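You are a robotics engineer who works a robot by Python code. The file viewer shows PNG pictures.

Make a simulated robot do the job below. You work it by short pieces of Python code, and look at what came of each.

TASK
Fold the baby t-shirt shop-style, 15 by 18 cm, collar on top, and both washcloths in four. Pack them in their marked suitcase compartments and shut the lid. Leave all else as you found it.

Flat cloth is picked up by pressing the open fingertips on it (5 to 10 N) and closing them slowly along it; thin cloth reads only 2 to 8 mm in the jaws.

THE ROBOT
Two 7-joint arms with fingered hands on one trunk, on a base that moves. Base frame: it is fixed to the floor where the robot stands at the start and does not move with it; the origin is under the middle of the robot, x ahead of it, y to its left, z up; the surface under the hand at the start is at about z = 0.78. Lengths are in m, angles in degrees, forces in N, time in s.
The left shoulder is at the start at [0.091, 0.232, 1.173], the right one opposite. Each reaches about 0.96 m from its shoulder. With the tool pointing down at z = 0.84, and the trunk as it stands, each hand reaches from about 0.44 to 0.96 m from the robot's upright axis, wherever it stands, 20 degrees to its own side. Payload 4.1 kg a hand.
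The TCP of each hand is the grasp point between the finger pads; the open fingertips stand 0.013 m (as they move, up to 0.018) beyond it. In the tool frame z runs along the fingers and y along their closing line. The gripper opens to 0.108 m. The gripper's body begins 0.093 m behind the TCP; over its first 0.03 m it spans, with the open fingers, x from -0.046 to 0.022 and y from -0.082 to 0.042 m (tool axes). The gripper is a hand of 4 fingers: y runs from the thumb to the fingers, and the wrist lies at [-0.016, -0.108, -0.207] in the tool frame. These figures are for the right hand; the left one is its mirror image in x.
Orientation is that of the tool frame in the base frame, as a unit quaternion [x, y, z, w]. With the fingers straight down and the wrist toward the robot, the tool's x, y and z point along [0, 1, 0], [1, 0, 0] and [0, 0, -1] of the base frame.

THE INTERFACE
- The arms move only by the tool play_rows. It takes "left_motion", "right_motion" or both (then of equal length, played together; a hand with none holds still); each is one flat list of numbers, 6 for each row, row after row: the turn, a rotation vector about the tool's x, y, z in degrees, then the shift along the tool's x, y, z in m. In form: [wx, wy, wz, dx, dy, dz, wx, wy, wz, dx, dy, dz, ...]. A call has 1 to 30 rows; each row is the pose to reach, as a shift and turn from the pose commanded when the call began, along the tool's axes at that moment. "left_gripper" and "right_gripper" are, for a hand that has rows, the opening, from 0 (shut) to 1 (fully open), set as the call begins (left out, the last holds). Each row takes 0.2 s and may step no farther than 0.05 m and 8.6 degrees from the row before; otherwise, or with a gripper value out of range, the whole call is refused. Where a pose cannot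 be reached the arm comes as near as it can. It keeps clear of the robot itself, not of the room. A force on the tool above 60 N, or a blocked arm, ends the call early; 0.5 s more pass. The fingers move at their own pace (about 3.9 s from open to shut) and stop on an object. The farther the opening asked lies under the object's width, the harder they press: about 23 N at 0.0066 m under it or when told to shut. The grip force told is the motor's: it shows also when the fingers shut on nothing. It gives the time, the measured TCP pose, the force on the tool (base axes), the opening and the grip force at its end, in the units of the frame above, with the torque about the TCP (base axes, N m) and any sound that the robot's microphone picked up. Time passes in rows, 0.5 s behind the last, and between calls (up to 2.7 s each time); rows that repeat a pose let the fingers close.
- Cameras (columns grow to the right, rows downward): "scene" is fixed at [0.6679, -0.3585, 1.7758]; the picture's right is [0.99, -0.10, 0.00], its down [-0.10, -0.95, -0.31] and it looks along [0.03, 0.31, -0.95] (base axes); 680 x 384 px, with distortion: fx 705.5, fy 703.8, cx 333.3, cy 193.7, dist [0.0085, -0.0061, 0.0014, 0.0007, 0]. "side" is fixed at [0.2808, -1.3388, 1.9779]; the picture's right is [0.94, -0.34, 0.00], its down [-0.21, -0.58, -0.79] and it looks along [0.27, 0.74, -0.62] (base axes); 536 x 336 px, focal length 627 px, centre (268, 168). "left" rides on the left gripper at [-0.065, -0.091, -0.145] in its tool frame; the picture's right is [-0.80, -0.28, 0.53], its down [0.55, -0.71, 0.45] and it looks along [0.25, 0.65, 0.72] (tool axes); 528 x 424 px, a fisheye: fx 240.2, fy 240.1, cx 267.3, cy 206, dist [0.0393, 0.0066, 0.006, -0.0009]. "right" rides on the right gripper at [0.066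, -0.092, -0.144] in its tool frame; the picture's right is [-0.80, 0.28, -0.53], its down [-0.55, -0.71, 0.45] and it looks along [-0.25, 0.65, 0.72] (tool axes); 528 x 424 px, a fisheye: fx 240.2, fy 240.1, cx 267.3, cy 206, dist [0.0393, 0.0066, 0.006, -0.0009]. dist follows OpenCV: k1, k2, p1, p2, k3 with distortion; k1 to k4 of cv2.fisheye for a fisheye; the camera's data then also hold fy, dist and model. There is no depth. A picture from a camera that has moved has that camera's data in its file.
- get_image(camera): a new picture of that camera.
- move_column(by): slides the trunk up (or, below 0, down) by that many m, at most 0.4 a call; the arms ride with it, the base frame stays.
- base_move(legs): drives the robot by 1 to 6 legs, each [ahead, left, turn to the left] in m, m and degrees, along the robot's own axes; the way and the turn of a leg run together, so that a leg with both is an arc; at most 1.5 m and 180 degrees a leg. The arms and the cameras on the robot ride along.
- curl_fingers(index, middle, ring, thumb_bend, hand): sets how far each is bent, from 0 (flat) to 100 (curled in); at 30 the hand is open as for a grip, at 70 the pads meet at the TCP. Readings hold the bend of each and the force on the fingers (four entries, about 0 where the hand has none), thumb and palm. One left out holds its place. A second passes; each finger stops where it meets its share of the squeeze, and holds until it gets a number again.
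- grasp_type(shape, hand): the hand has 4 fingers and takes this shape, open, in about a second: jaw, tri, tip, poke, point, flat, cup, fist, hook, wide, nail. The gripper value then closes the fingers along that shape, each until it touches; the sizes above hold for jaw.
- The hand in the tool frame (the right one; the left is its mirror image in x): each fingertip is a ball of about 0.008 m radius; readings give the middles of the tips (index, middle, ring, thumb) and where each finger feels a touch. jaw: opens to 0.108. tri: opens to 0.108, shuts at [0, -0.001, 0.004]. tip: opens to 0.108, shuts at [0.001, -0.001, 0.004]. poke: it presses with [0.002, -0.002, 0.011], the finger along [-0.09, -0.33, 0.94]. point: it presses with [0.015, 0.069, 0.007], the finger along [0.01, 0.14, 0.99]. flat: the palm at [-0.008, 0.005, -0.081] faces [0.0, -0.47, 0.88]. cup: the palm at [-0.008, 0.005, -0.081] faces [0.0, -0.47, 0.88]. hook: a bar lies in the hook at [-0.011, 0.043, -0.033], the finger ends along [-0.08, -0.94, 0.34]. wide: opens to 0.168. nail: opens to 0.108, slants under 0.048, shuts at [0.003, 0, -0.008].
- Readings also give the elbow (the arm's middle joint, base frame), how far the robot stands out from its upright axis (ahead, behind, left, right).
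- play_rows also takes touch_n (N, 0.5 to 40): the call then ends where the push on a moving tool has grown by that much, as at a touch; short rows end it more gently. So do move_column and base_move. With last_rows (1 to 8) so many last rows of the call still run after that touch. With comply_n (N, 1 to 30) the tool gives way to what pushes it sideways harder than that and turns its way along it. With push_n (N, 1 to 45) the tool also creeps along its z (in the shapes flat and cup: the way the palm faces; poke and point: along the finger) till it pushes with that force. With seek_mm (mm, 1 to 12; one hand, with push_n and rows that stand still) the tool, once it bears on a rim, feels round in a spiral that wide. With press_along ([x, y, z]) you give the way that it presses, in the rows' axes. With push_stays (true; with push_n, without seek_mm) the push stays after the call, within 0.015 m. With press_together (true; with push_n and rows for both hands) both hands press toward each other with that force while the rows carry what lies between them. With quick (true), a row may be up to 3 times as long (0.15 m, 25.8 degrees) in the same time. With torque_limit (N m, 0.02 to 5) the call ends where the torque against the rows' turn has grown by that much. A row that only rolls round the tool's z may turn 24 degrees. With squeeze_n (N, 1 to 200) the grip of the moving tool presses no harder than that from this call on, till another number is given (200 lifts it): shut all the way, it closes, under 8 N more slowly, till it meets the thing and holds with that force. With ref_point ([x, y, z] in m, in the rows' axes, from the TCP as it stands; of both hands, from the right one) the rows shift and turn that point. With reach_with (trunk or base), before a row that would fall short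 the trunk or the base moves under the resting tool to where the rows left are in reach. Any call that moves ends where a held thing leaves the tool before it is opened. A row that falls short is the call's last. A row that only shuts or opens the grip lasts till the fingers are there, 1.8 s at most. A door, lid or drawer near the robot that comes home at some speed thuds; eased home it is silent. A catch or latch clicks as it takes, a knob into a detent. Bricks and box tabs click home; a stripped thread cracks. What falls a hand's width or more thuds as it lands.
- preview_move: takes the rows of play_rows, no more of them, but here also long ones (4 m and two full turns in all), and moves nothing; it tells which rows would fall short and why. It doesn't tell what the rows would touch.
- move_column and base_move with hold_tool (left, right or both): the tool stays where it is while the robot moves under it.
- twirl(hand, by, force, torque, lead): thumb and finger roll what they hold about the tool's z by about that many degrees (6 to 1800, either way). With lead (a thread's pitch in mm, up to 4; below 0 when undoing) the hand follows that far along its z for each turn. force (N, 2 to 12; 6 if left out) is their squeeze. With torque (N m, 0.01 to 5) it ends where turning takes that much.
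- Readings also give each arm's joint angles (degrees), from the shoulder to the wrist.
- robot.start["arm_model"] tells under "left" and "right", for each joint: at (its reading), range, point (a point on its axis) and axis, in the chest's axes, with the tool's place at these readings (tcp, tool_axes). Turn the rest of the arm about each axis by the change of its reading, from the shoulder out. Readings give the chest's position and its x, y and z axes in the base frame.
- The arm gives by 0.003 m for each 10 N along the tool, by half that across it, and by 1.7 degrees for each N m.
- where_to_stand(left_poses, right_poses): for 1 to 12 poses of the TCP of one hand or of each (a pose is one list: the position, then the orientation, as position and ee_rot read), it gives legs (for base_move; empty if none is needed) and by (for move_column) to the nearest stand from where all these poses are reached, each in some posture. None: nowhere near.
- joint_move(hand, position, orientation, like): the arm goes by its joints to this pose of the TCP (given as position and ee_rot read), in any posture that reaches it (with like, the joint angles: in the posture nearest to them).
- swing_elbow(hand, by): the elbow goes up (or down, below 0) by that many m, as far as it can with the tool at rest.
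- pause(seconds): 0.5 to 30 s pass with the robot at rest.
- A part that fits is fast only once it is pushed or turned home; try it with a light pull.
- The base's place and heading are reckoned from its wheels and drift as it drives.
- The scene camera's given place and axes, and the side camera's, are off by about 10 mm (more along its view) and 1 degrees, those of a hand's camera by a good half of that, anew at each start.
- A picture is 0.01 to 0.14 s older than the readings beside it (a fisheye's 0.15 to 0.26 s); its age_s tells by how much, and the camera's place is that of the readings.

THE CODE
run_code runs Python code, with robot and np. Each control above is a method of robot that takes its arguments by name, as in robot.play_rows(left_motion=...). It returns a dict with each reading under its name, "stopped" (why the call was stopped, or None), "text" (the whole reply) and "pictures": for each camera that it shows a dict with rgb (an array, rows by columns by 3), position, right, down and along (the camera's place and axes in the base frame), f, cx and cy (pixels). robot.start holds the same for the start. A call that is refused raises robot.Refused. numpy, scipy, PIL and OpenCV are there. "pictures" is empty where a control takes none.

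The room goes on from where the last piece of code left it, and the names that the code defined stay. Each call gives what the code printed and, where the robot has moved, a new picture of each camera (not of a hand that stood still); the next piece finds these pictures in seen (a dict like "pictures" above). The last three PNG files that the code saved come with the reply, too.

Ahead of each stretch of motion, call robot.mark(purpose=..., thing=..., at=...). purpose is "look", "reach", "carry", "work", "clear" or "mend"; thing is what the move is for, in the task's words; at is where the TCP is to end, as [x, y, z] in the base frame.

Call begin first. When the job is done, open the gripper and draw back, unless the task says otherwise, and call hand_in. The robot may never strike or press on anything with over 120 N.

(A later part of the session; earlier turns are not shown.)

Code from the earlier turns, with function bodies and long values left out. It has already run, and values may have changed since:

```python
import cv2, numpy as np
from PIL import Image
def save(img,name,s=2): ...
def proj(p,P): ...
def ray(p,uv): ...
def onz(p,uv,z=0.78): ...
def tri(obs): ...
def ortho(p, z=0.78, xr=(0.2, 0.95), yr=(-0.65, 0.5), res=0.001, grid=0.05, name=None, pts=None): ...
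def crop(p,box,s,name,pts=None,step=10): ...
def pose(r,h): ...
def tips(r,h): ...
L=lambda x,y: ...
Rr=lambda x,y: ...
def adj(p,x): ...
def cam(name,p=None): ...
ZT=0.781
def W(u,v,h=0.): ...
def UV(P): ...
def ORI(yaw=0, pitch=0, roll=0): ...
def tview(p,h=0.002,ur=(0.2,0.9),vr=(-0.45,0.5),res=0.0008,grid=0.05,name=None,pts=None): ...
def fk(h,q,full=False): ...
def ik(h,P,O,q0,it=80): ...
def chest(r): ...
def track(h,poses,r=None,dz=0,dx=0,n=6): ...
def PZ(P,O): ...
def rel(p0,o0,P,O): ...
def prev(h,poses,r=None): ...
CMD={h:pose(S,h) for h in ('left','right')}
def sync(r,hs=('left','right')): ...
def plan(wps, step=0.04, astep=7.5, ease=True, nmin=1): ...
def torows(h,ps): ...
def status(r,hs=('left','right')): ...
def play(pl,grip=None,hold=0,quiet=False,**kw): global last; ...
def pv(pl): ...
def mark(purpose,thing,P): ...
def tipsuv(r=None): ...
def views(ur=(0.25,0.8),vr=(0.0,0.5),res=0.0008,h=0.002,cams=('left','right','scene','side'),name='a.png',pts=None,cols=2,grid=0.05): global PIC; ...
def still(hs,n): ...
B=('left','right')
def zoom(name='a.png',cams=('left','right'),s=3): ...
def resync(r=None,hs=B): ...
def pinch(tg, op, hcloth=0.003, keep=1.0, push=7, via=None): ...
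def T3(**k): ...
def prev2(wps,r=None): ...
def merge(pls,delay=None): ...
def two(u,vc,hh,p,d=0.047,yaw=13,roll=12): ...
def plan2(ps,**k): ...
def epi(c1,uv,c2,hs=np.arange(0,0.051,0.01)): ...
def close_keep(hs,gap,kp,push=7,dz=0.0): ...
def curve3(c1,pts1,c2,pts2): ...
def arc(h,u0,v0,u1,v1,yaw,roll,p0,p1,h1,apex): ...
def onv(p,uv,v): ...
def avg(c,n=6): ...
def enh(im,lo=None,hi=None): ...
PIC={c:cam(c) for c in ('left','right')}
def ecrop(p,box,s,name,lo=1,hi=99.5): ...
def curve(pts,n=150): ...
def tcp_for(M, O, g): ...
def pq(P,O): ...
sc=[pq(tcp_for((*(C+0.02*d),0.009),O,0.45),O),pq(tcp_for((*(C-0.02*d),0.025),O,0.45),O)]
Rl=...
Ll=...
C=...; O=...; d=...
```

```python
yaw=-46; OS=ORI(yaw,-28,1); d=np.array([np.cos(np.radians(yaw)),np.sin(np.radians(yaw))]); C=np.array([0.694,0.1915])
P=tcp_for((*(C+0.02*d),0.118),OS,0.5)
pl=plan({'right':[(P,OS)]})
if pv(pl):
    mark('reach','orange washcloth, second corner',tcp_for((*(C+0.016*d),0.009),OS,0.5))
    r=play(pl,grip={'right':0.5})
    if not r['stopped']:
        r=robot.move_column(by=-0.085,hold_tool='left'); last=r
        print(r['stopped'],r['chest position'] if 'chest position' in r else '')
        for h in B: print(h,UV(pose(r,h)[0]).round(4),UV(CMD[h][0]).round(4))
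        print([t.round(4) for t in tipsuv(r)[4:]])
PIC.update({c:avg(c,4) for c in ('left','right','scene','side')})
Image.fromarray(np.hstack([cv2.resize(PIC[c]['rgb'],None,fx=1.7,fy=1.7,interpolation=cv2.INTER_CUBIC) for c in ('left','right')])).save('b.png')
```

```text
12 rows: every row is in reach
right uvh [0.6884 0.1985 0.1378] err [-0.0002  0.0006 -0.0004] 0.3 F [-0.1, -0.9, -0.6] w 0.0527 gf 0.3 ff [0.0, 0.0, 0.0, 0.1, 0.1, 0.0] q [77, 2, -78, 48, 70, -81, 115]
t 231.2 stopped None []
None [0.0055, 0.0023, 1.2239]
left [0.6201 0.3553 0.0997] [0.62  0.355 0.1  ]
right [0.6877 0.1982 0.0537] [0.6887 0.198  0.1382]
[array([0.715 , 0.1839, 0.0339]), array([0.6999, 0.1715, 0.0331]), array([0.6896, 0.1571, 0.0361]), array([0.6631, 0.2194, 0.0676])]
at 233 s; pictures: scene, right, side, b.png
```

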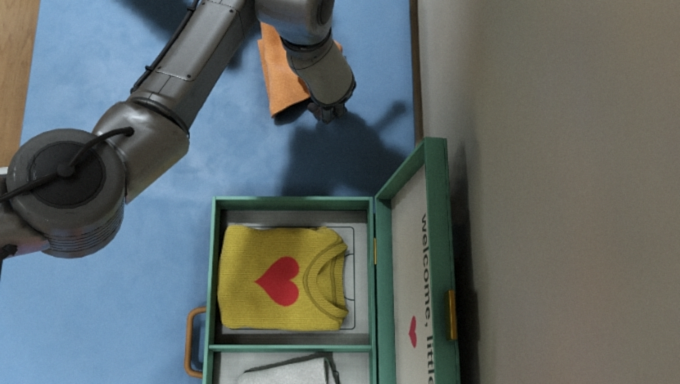

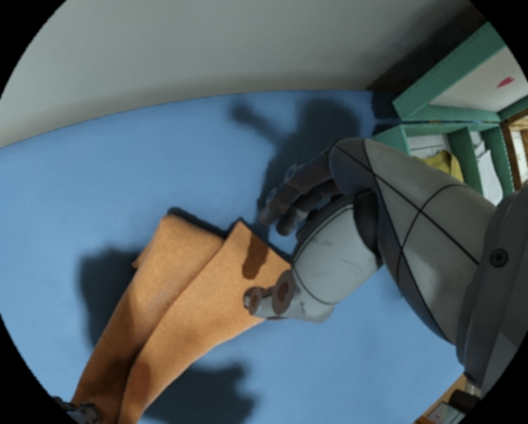

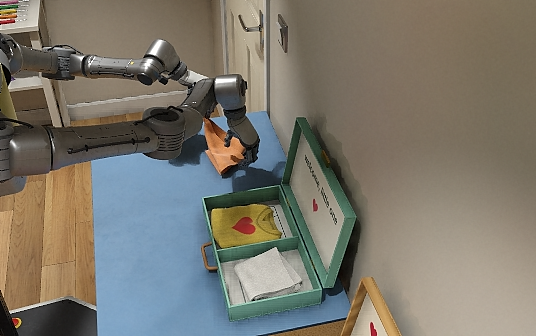

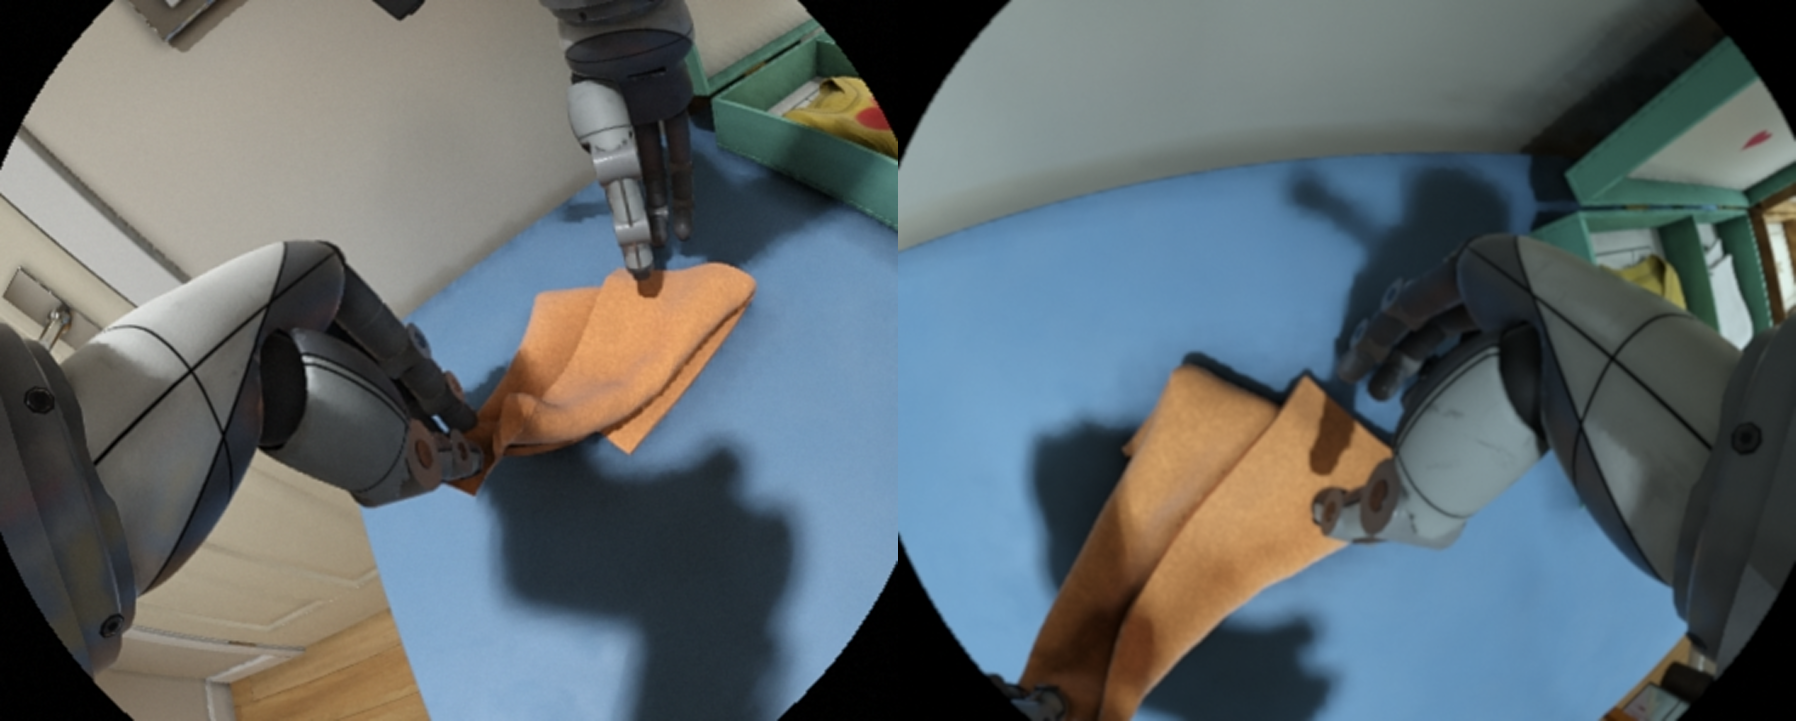

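```python
sync(last,['right'])
crop(PIC['right'],(200,180,320,300),8,'a.png')
E=T3(right=(241.5,220.5),left=(363,157.3))
for h in (0.015,0.018,0.021):
    print(h,[UV(onz(PIC['right'],uv,ZT+h)).round(4) for uv in [(241.5,220.5),(255,233),(270,246),(285,260),(226,239)]])
print([UV(onz(PIC['right'],uv,ZT+0.012)).round(4) for uv in [(172,214),(200,226),(224,238)]])
print([proj(PIC['right'],W(*t)).round(1) for t in tipsuv(last)[4:]])
```

```text
[0.7167 0.2031 0.0143] [[-0.7, -0.0], [0.4, -0.3]]
0.015 [array([0.7165, 0.2027, 0.015 ]), array([0.7028, 0.1936, 0.015 ]), array([0.6877, 0.183 , 0.015 ]), array([0.6708, 0.1722, 0.015 ]), array([0.7044, 0.2199, 0.015 ])]
0.018 [array([0.7167, 0.2033, 0.018 ]), array([0.7031, 0.1944, 0.018 ]), array([0.6882, 0.1839, 0.018 ]), array([0.6716, 0.1733, 0.018 ]), array([0.7047, 0.2203, 0.018 ])]
0.021 [array([0.7168, 0.204 , 0.021 ]), array([0.7034, 0.1952, 0.021 ]), array([0.6888, 0.1849, 0.021 ]), array([0.6724, 0.1744, 0.021 ]), array([0.705 , 0.2207, 0.021 ])]
[array([0.7362, 0.2595, 0.012 ]), array([0.7207, 0.2387, 0.012 ]), array([0.7054, 0.221 , 0.012 ])]
[array([268.5, 216.3]), array([285.9, 230.1]), array([305.1, 237.2]), array([254.9, 301.7])]
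at 233 s; pictures: a.png
```

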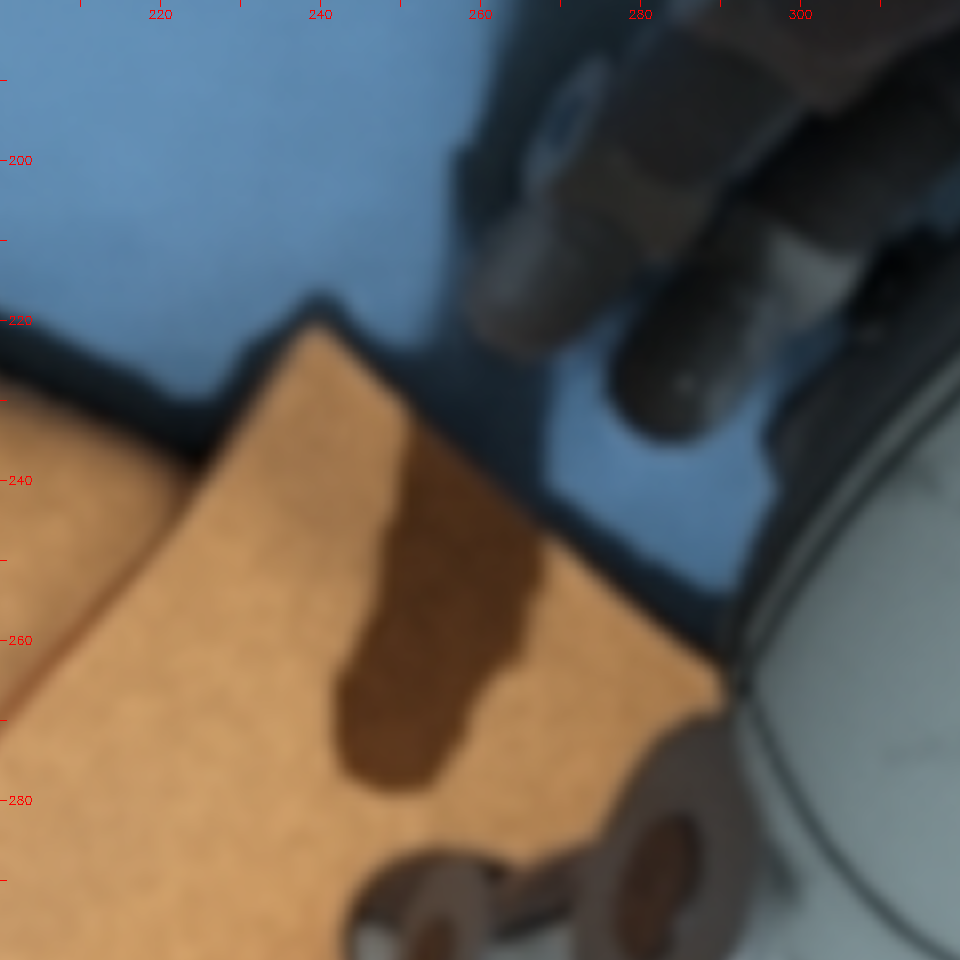

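```python
P0,O0=CMD['right']; ex=W(0.72,0.69,0)-W(0,0,0); din=W(-0.66,0.75,0)-W(0,0,0); up=np.array([0,0,1.])
P1=P0+0.003*ex-0.0238*up
pl=plan({'right':[(P1,O0)]},step=0.012)
r=play(pl,hold=2)
print([t.round(4) for t in tipsuv(r)[4:]], r['right_mean force'])
PIC.update({c:avg(c,4) for c in ('left','right')})
crop(PIC['right'],(200,180,320,300),8,'a.png'); crop(PIC['left'],(330,110,430,200),8,'b.png')
```

```text
right uvh [0.6904 0.2007 0.0292] err [ 0.0006  0.0004 -0.0007] 0.0 F [1.1, -0.5, 0.0] w 0.0527 gf 0.1 ff [0.0, 0.1, 0.1, 0.0, 0.1, 0.0] q [77, -1, -81, 42, 72, -77, 112]
t 234.7 stopped None []
[array([0.7178, 0.1865, 0.0094]), array([0.7027, 0.1741, 0.0086]), array([0.6924, 0.1596, 0.0116]), array([0.6658, 0.2219, 0.0431])] [1.04, -0.52, -0.17]
at 235 s; pictures: scene, right, side, a.png, b.png
```

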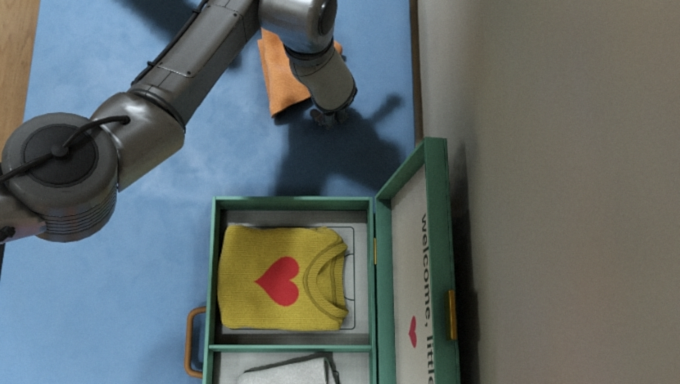

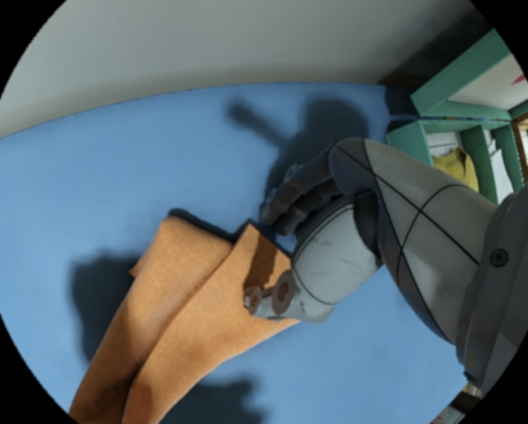

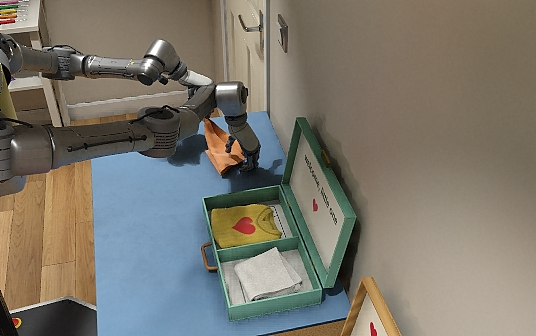

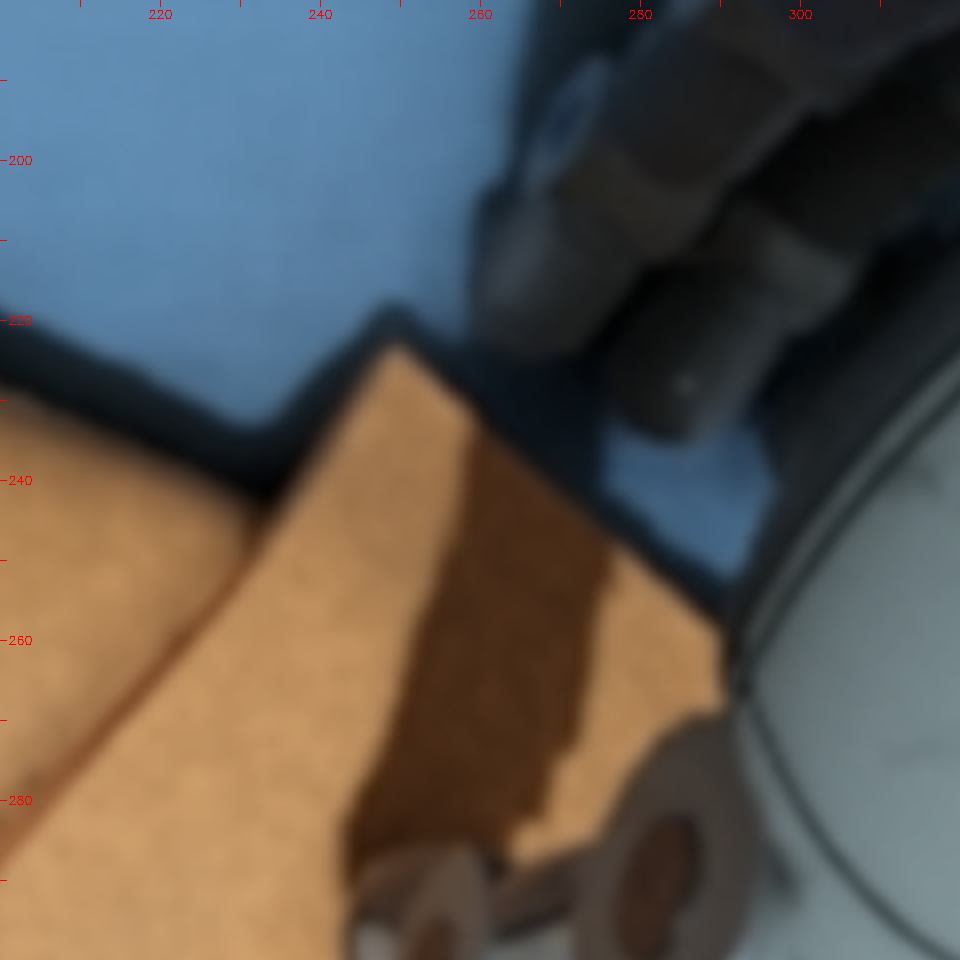

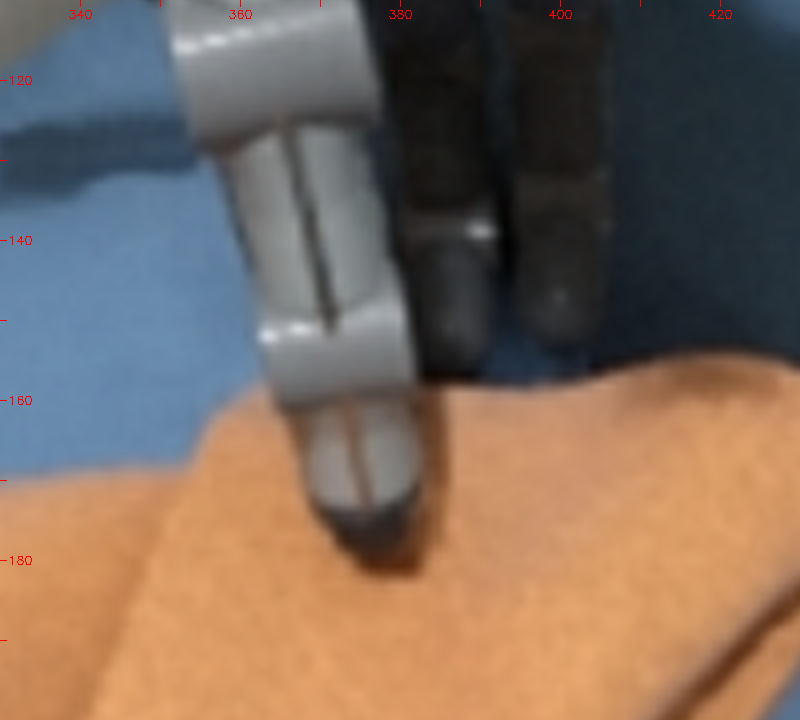

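```python
P0,O0=CMD['right']
pl={'right':[(P0+din*s-up*0.0012,O0) for s in (0.006,0.012,0.017,0.021,0.024)]}
r=play(pl)
print([t.round(4) for t in tipsuv(r)[4:]])
PIC.update({c:avg(c,4) for c in ('left','right')})
crop(PIC['right'],(200,180,320,300),8,'a.png'); crop(PIC['left'],(330,110,430,200),8,'b.png')
```

```text
right uvh [0.6749 0.2183 0.0279] err [ 0.0009 -0.     -0.0008] 0.0 F [1.9, -1.1, 0.7] w 0.0527 gf 0.0 ff [0.0, 0.0, 0.1, 0.1, 0.0, 0.0] q [80, -2, -88, 44, 79, -74, 116]
t 236.2 stopped None []
[array([0.7023, 0.2041, 0.0081]), array([0.6871, 0.1917, 0.0073]), array([0.6769, 0.1772, 0.0103]), array([0.6503, 0.2395, 0.0418])]
at 236 s; pictures: scene, right, side, a.png, b.png
```

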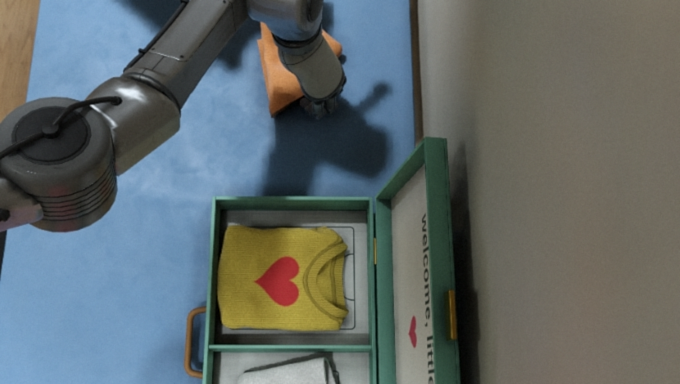

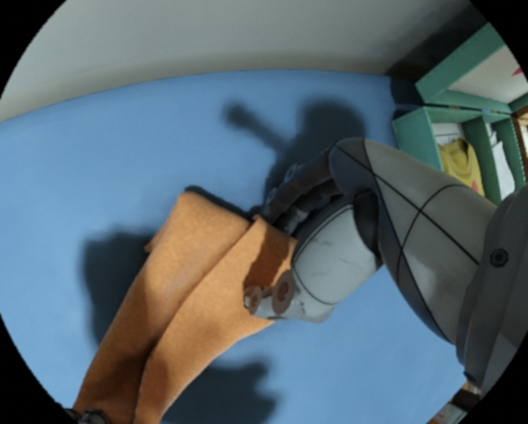

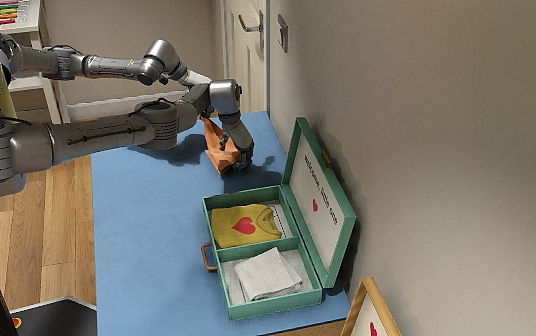

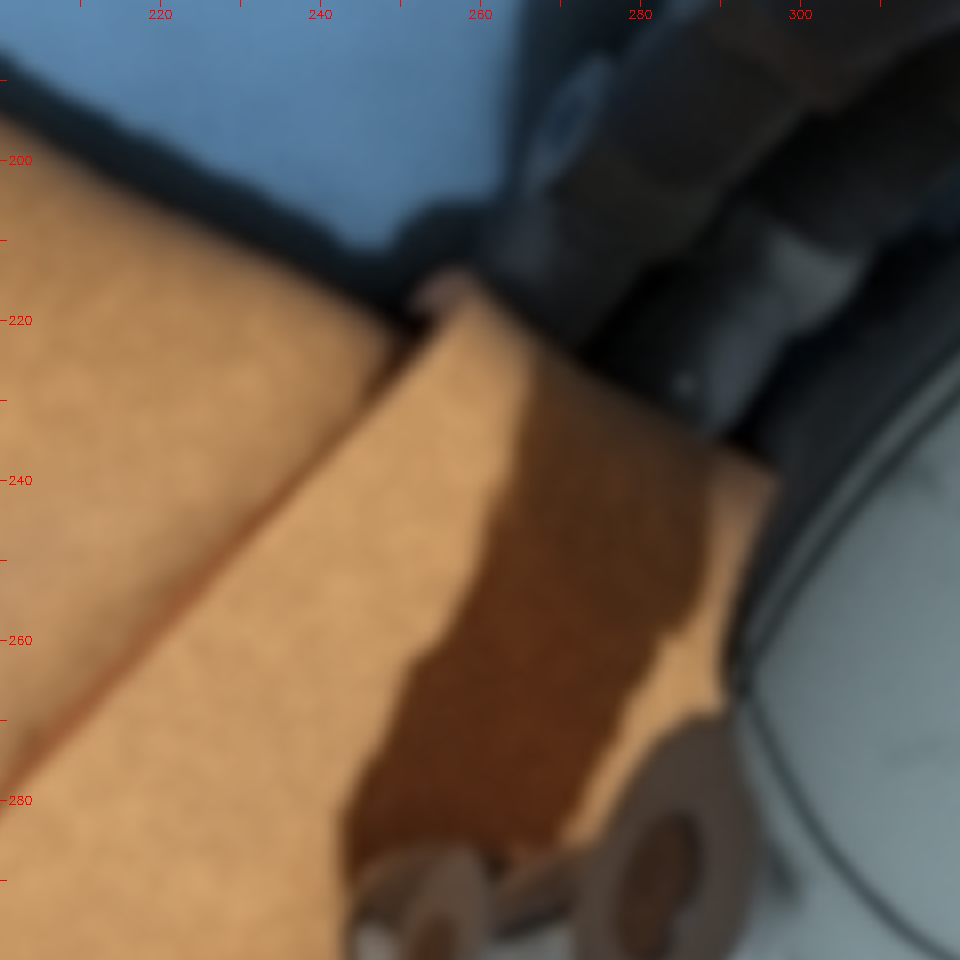

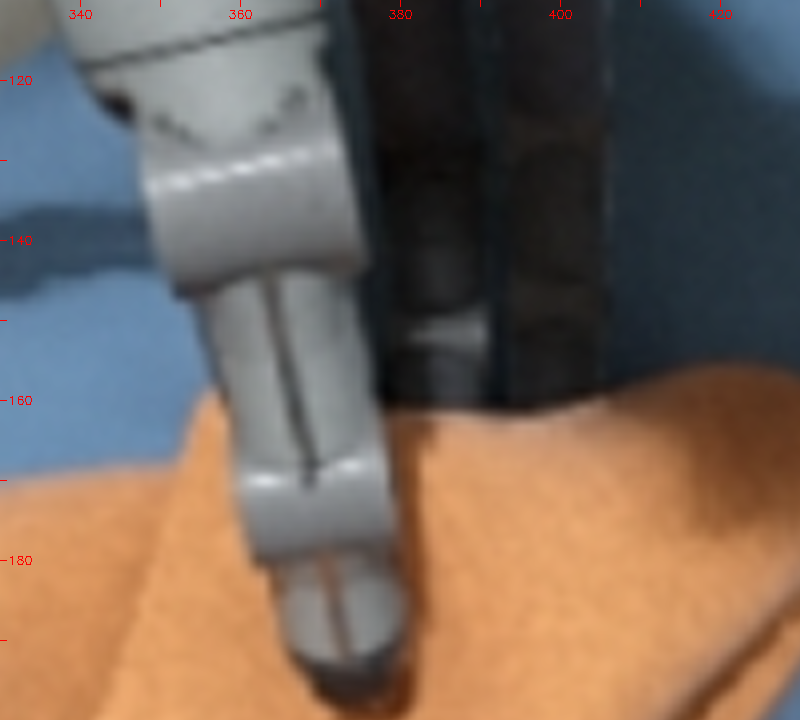

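```python
P0,O0=CMD['right']
pl={'right':[(P0+din*s+up*z,O0) for s,z in ((0.001,0.005),(0.002,0.010),(0.003,0.016),(0.005,0.021))]}
r=play(pl)
print([t.round(4) for t in tipsuv(r)[4:]])
PIC.update({c:avg(c,4) for c in ('left','right')})
crop(PIC['right'],(200,180,320,300),8,'a.png'); crop(PIC['left'],(330,110,430,200),8,'b.png')
```

```text
right uvh [0.6708 0.2226 0.049 ] err [ 0.0002  0.0006 -0.0007] 0.1 F [1.2, -1.1, -1.6] w 0.0527 gf 0.1 ff [0.1, 0.0, 0.1, 0.0, 0.0, 0.1] q [82, 0, -87, 48, 79, -76, 119]
t 237.5 stopped None []
[array([0.6982, 0.2083, 0.0292]), array([0.6831, 0.1959, 0.0284]), array([0.6728, 0.1814, 0.0315]), array([0.6462, 0.2438, 0.0628])]
at 238 s; pictures: scene, right, side, a.png, b.png
```

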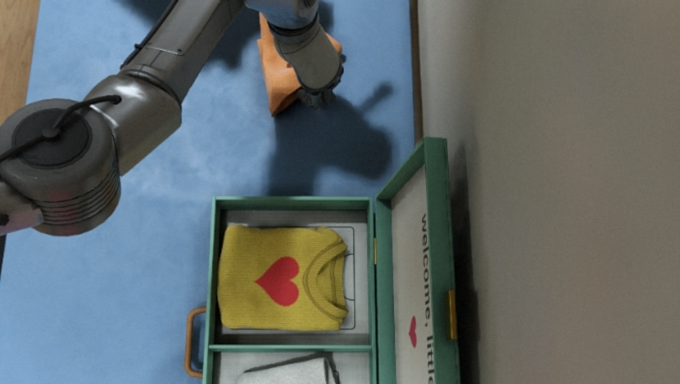

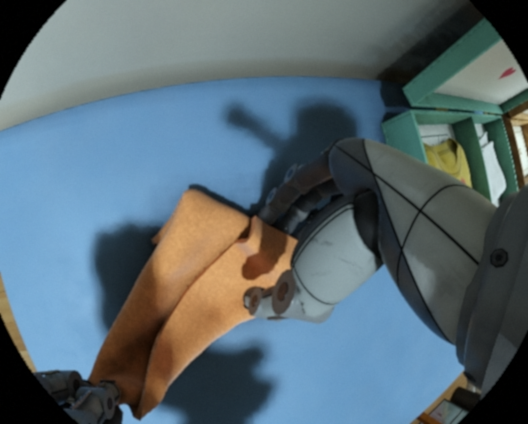

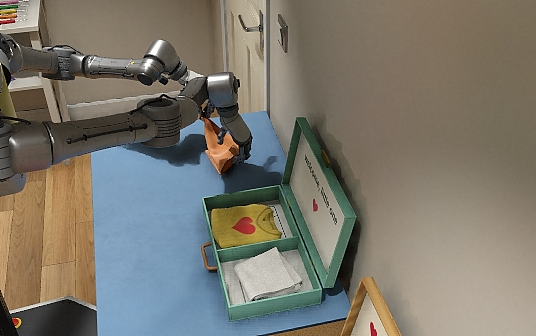

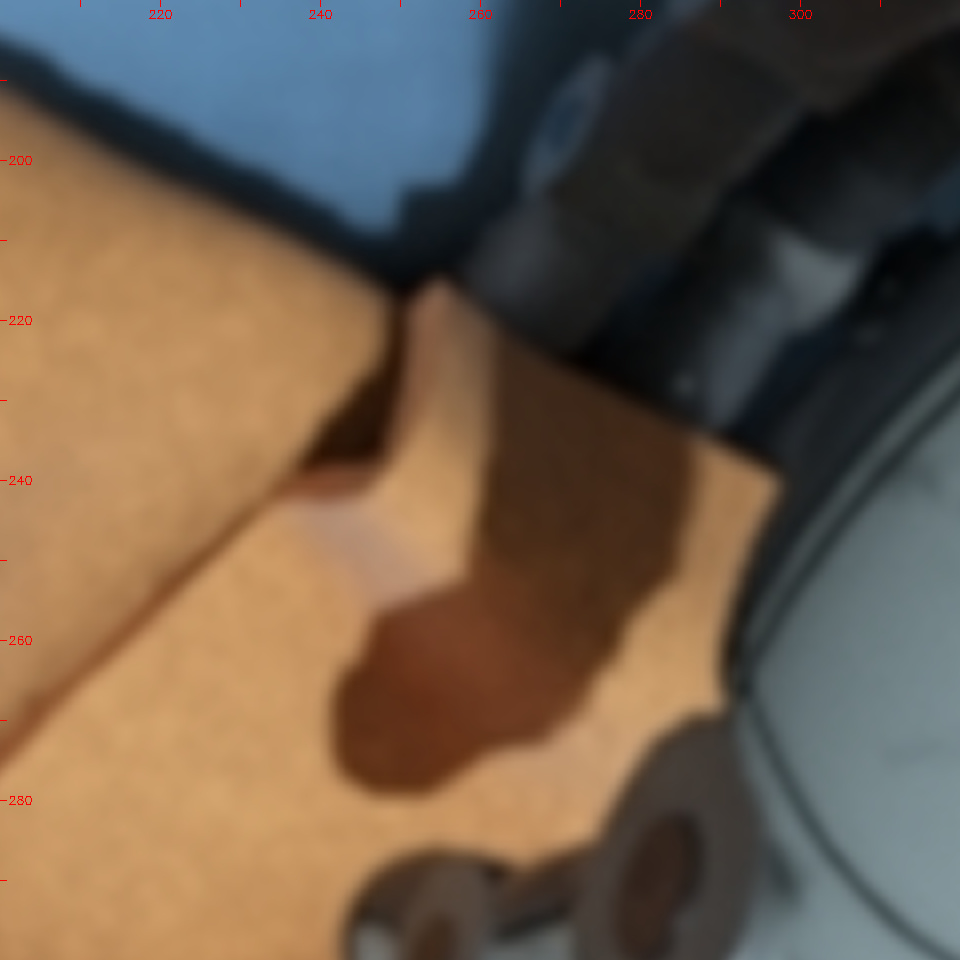

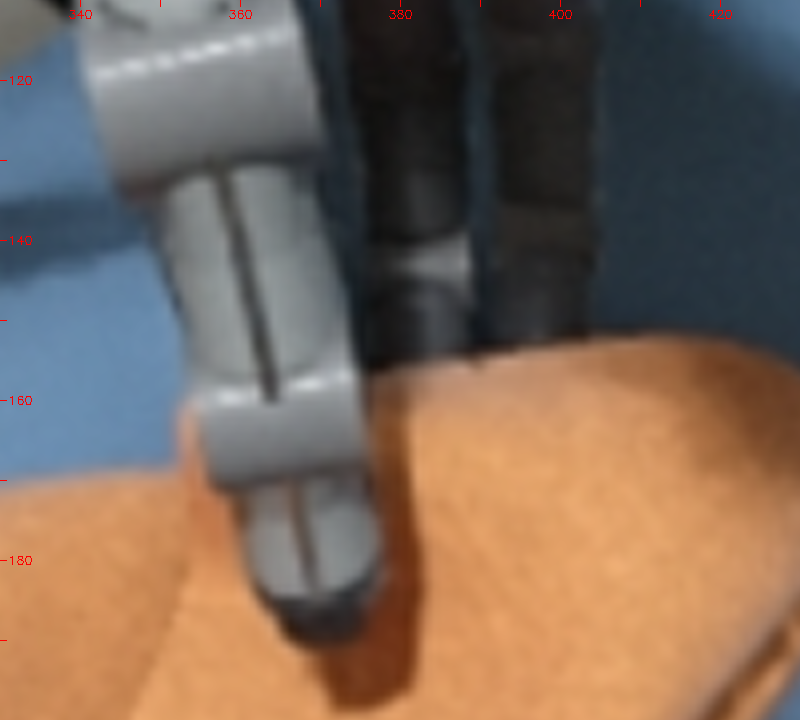

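```python
T3(right=(249,238),left=(353,161)); T3(right=(237,240),left=(353,172)); T3(right=(251,225),left=(353,161))
M=(tipsuv(last)[4]+tipsuv(last)[5])/2
for s in (0.005,0.01,0.015,0.02,0.025,0.03):
    out=[]
    for h in np.arange(0.02,0.06,0.001):
        X=W(M[0]-0.66*s,M[1]+0.75*s,h); q=proj(PIC['left'],X); out.append((abs(q[1]-np.interp(q[0],[370,380,390,410],[157,155,154,152])),h,q.round(0),proj(PIC['right'],X).round(0)))
    print(s,min(out,key=lambda a:a[0])[1:])
PIC['side']=avg('side',6); crop(PIC['side'],(200,125,265,190),14,'c.png')
```

```text
[0.6879 0.2333 0.0507] [[0.3, -0.0], [-0.1, 0.1]]
[0.6871 0.2388 0.0368] [[1.2, -0.1], [-0.7, 0.5]]
[0.6961 0.2284 0.0418] [[-1.1, 0.1], [0.6, -0.5]]
0.005 (np.float64(0.03700000000000002), array([373., 156.]), array([278., 229.]))
0.01 (np.float64(0.04100000000000002), array([372., 157.]), array([276., 234.]))
0.015 (np.float64(0.04600000000000003), array([371., 157.]), array([275., 240.]))
0.02 (np.float64(0.05100000000000003), array([370., 157.]), array([274., 246.]))
0.025 (np.float64(0.056000000000000036), array([368., 157.]), array([273., 252.]))
0.03 (np.float64(0.05900000000000004), array([367., 159.]), array([270., 259.]))
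at 238 s; pictures: c.png
```

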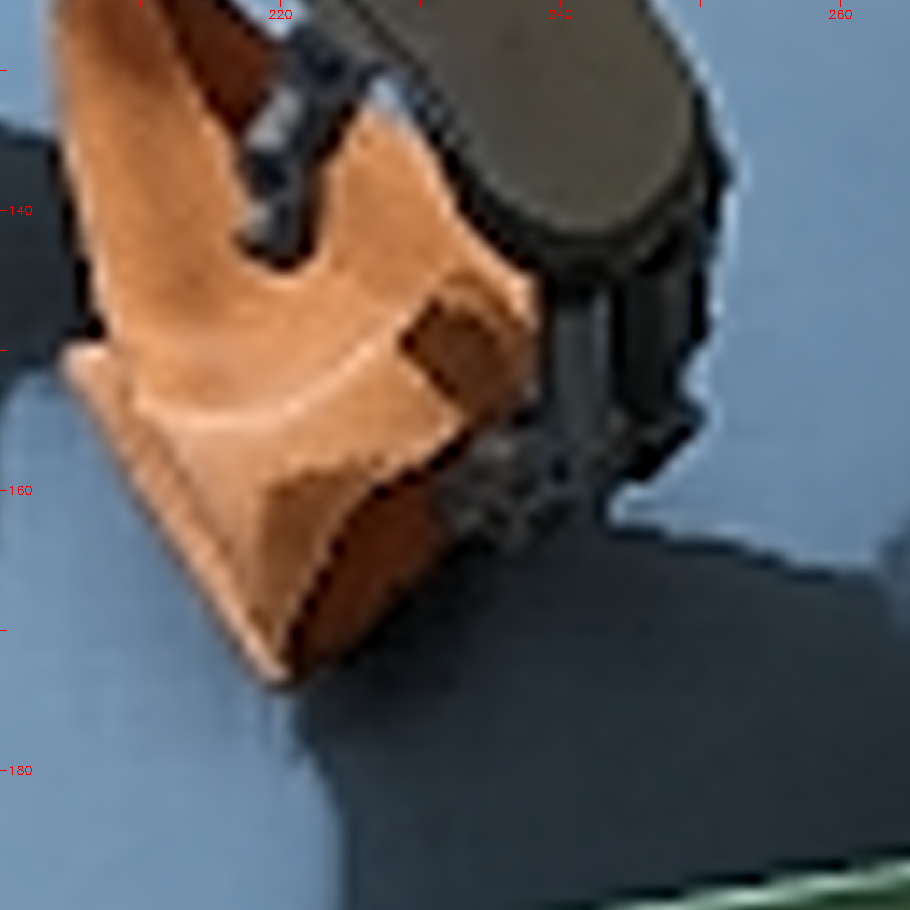

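```python
tp=tipsuv(last); M0=(tp[4]+tp[5])/2
off=CMD['right'][0]-tcp_for(M0,CMD['right'][1],0.49); print(off.round(4))
rows=[]; n=10
for i in range(n+2):
    f=min(1,(i+0.7)/n); O=ORI(-46,-28+12*min(1,(i+1)/7),1)
    rows.append((tcp_for(M0+np.array([-0.66*0.002*f,0.75*0.002*f,0.004*f]),O,0.49*(1-f))+off,O))
pl={'right':rows}
if pv(pl):
    r=play(pl,grip={'right':0})
    print([t.round(4) for t in tipsuv(r)[4:]])
PIC.update({c:avg(c,4) for c in ('left','right','side')})
crop(PIC['right'],(200,180,320,300),8,'a.png'); crop(PIC['left'],(330,110,430,200),8,'b.png'); crop(PIC['side'],(200,125,265,190),12,'c.png')
```

```text
[-0.0011 -0.0005  0.0008]
12 rows: every row is in reach
right uvh [0.685  0.2086 0.0393] err [ 0.0006  0.0003 -0.0009] 0.2 F [0.0, 1.0, 0.7] w 0.0 gf 22.5 ff [0.1, 0.0, 0.0, 0.1, 0.0, 0.1] q [82, -3, -93, 46, 73, -79, 123]
t 240.4 stopped None []
[array([0.6935, 0.215 , 0.0341]), array([0.6803, 0.2032, 0.033 ]), array([0.6654, 0.1889, 0.0381]), array([0.6774, 0.2181, 0.0387])]
at 240 s; pictures: scene, right, side, a.png, b.png, c.png
```

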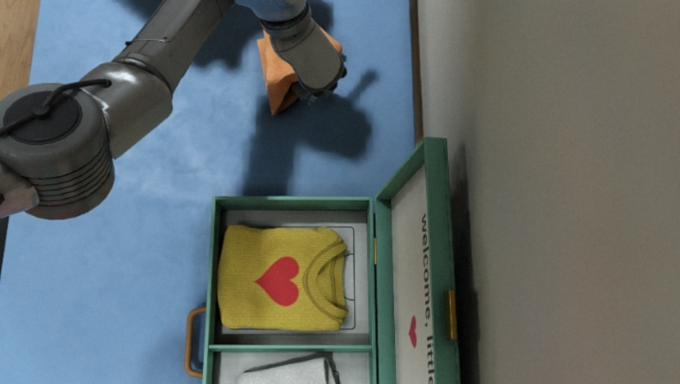

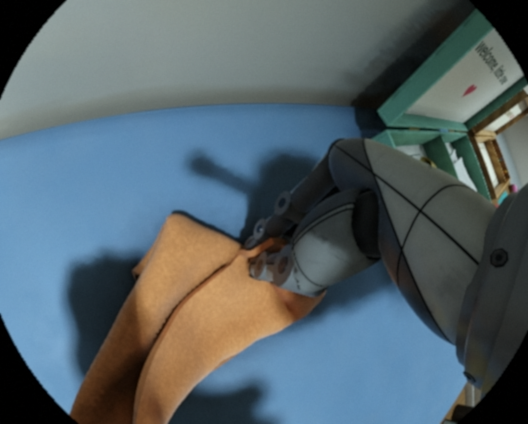

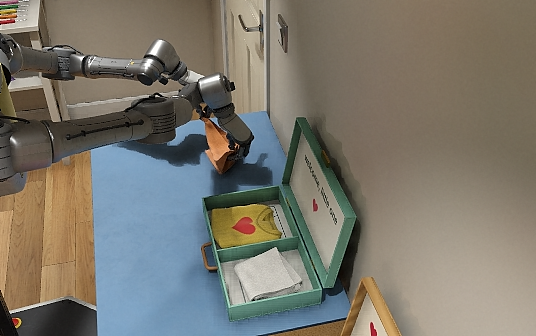

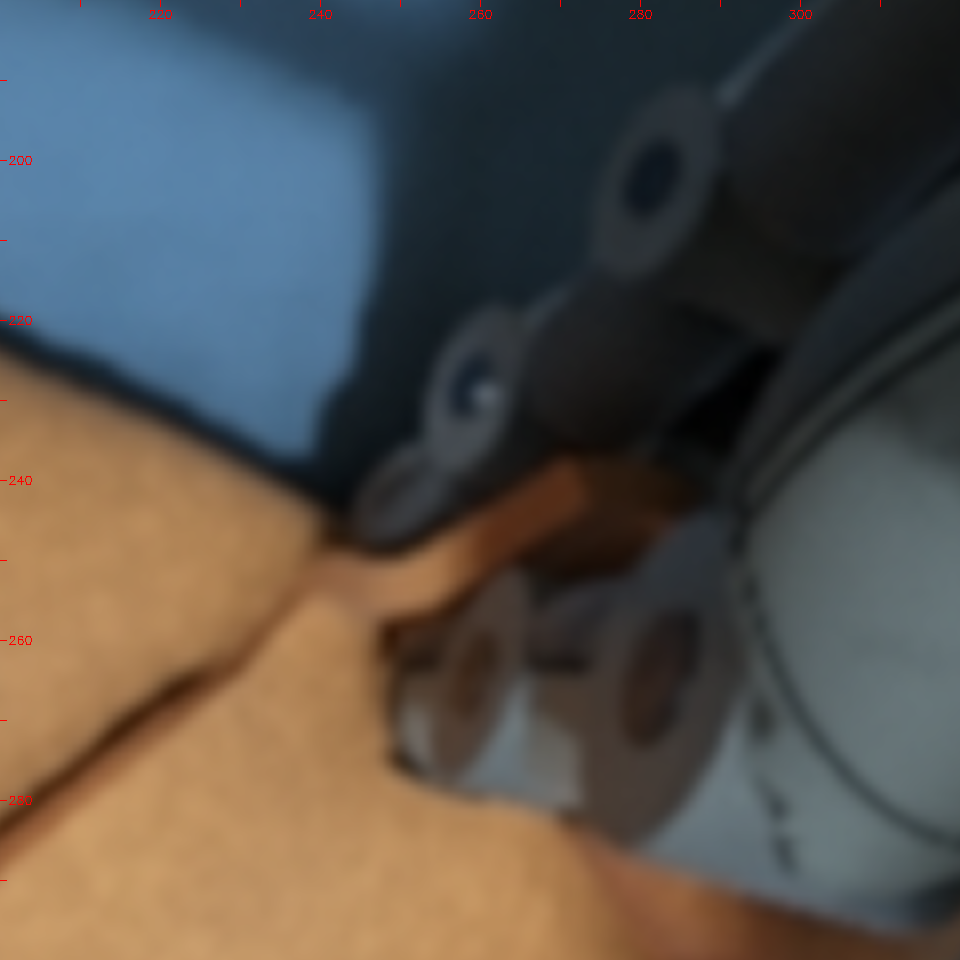

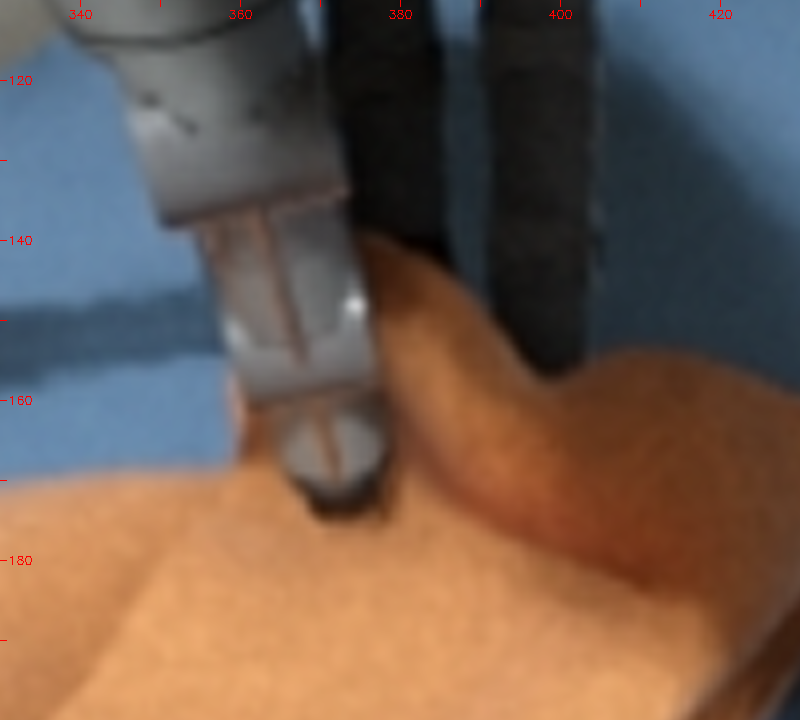

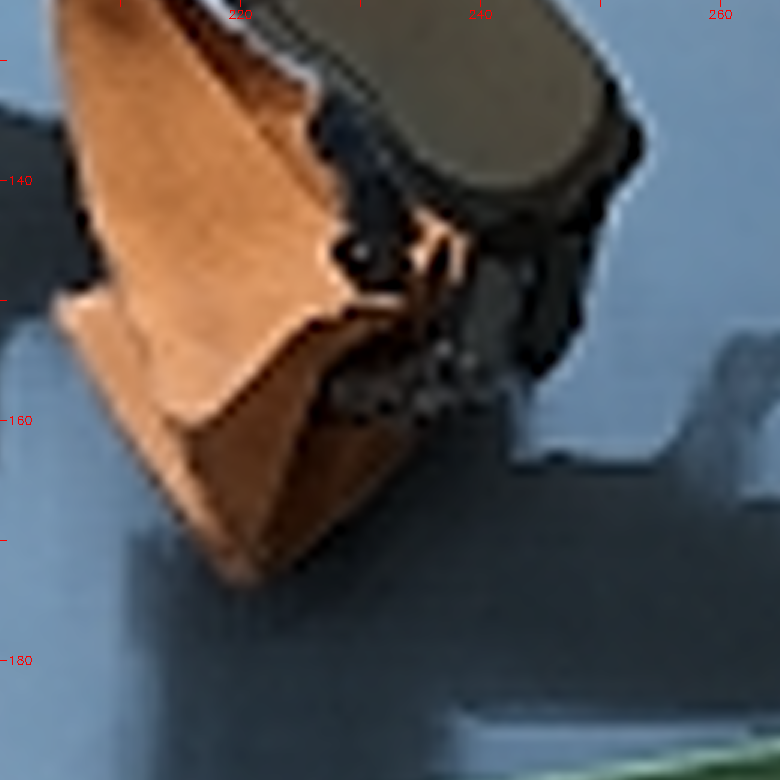

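```python
wl=[(W(0.63,0.345,0.15),ORI(-8,5,-5)),(W(0.65,0.315,0.23),ORI(-9,7,-4)),(W(0.66,0.295,0.28),ORI(-10,8,-3))]
wr=[(W(0.68,0.19,0.105),ORI(-36,-10,4)),(W(0.67,0.145,0.21),ORI(-18,0,9)),(W(0.66,0.118,0.28),ORI(-5,8,12))]
pl=plan({'left':wl,'right':wr},step=0.03); pv(pl)
print(np.round([np.linalg.norm(a[0]-b[0]) for a,b in zip(pl['left'],pl['right'])],3))
lay=[(0.645,0.25,8),(0.53,0.15,8),(0.43,0.055,9),(0.395,0.035,10),(0.45,0.10,0),(0.55,0.09,-10),(0.62,0.026,-20)]
p2=plan({'left':wl+[(W(u,0.295,h),ORI(-10,p,-3)) for u,h,p in lay],'right':wr+[(W(u,0.11,h),ORI(-5,p,8)) for u,h,p in lay]}); pv(p2)
```

```text
10 rows: every row is in reach
[0.17  0.169 0.169 0.169 0.17  0.171 0.173 0.174 0.176 0.177]
26 rows: every row is in reach
at 240 s; pictures: scene, side
```

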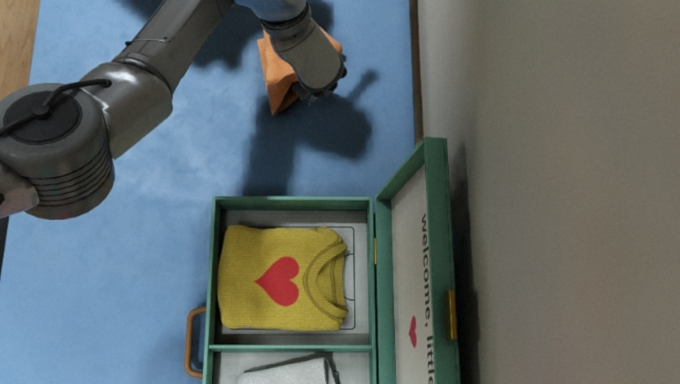

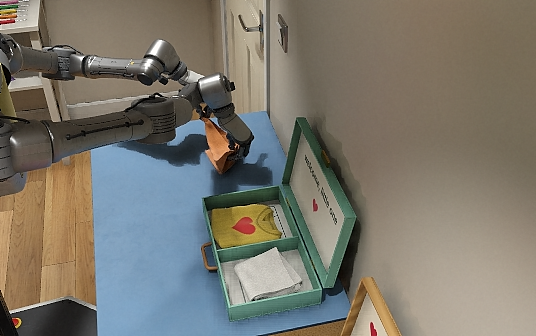

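```python
mark('work','orange washcloth, hang it open by two corners',wr[-1][0])
r=play(pl)
PIC.update({c:avg(c,3) for c in ('left','right','scene','side')})
PIC.update({c:avg(c,3) for c in ('left','right','scene','side')})
Image.fromarray(np.hstack([cv2.resize(PIC[c]['rgb'],None,fx=1.7,fy=1.7,interpolation=cv2.INTER_CUBIC) for c in ('left','right')])).save('a.png')
crop(PIC['side'],(170,60,290,200),7,'b.png')
```

```text
left uvh [0.6598 0.2957 0.2802] err [-0.0001  0.0007  0.0002] 0.5 F [-0.5, -0.4, 0.7] w 0.0 gf 23.4 ff [0.0, 0.0, 0.0, 0.0, 0.1, 0.0] q [46, 51, -30, 117, 48, -79, 42]
right uvh [0.6603 0.1188 0.2797] err [ 0.0003  0.0007 -0.0003] 0.3 F [2.1, 0.1, -2.5] w 0.0 gf 23.1 ff [0.0, 0.1, 0.0, 0.0, 0.1, 0.0] q [99, 37, -96, 113, 47, -76, 125]
t 243.7 stopped None []
at 247 s; pictures: scene, right, left, side, a.png, b.png
```

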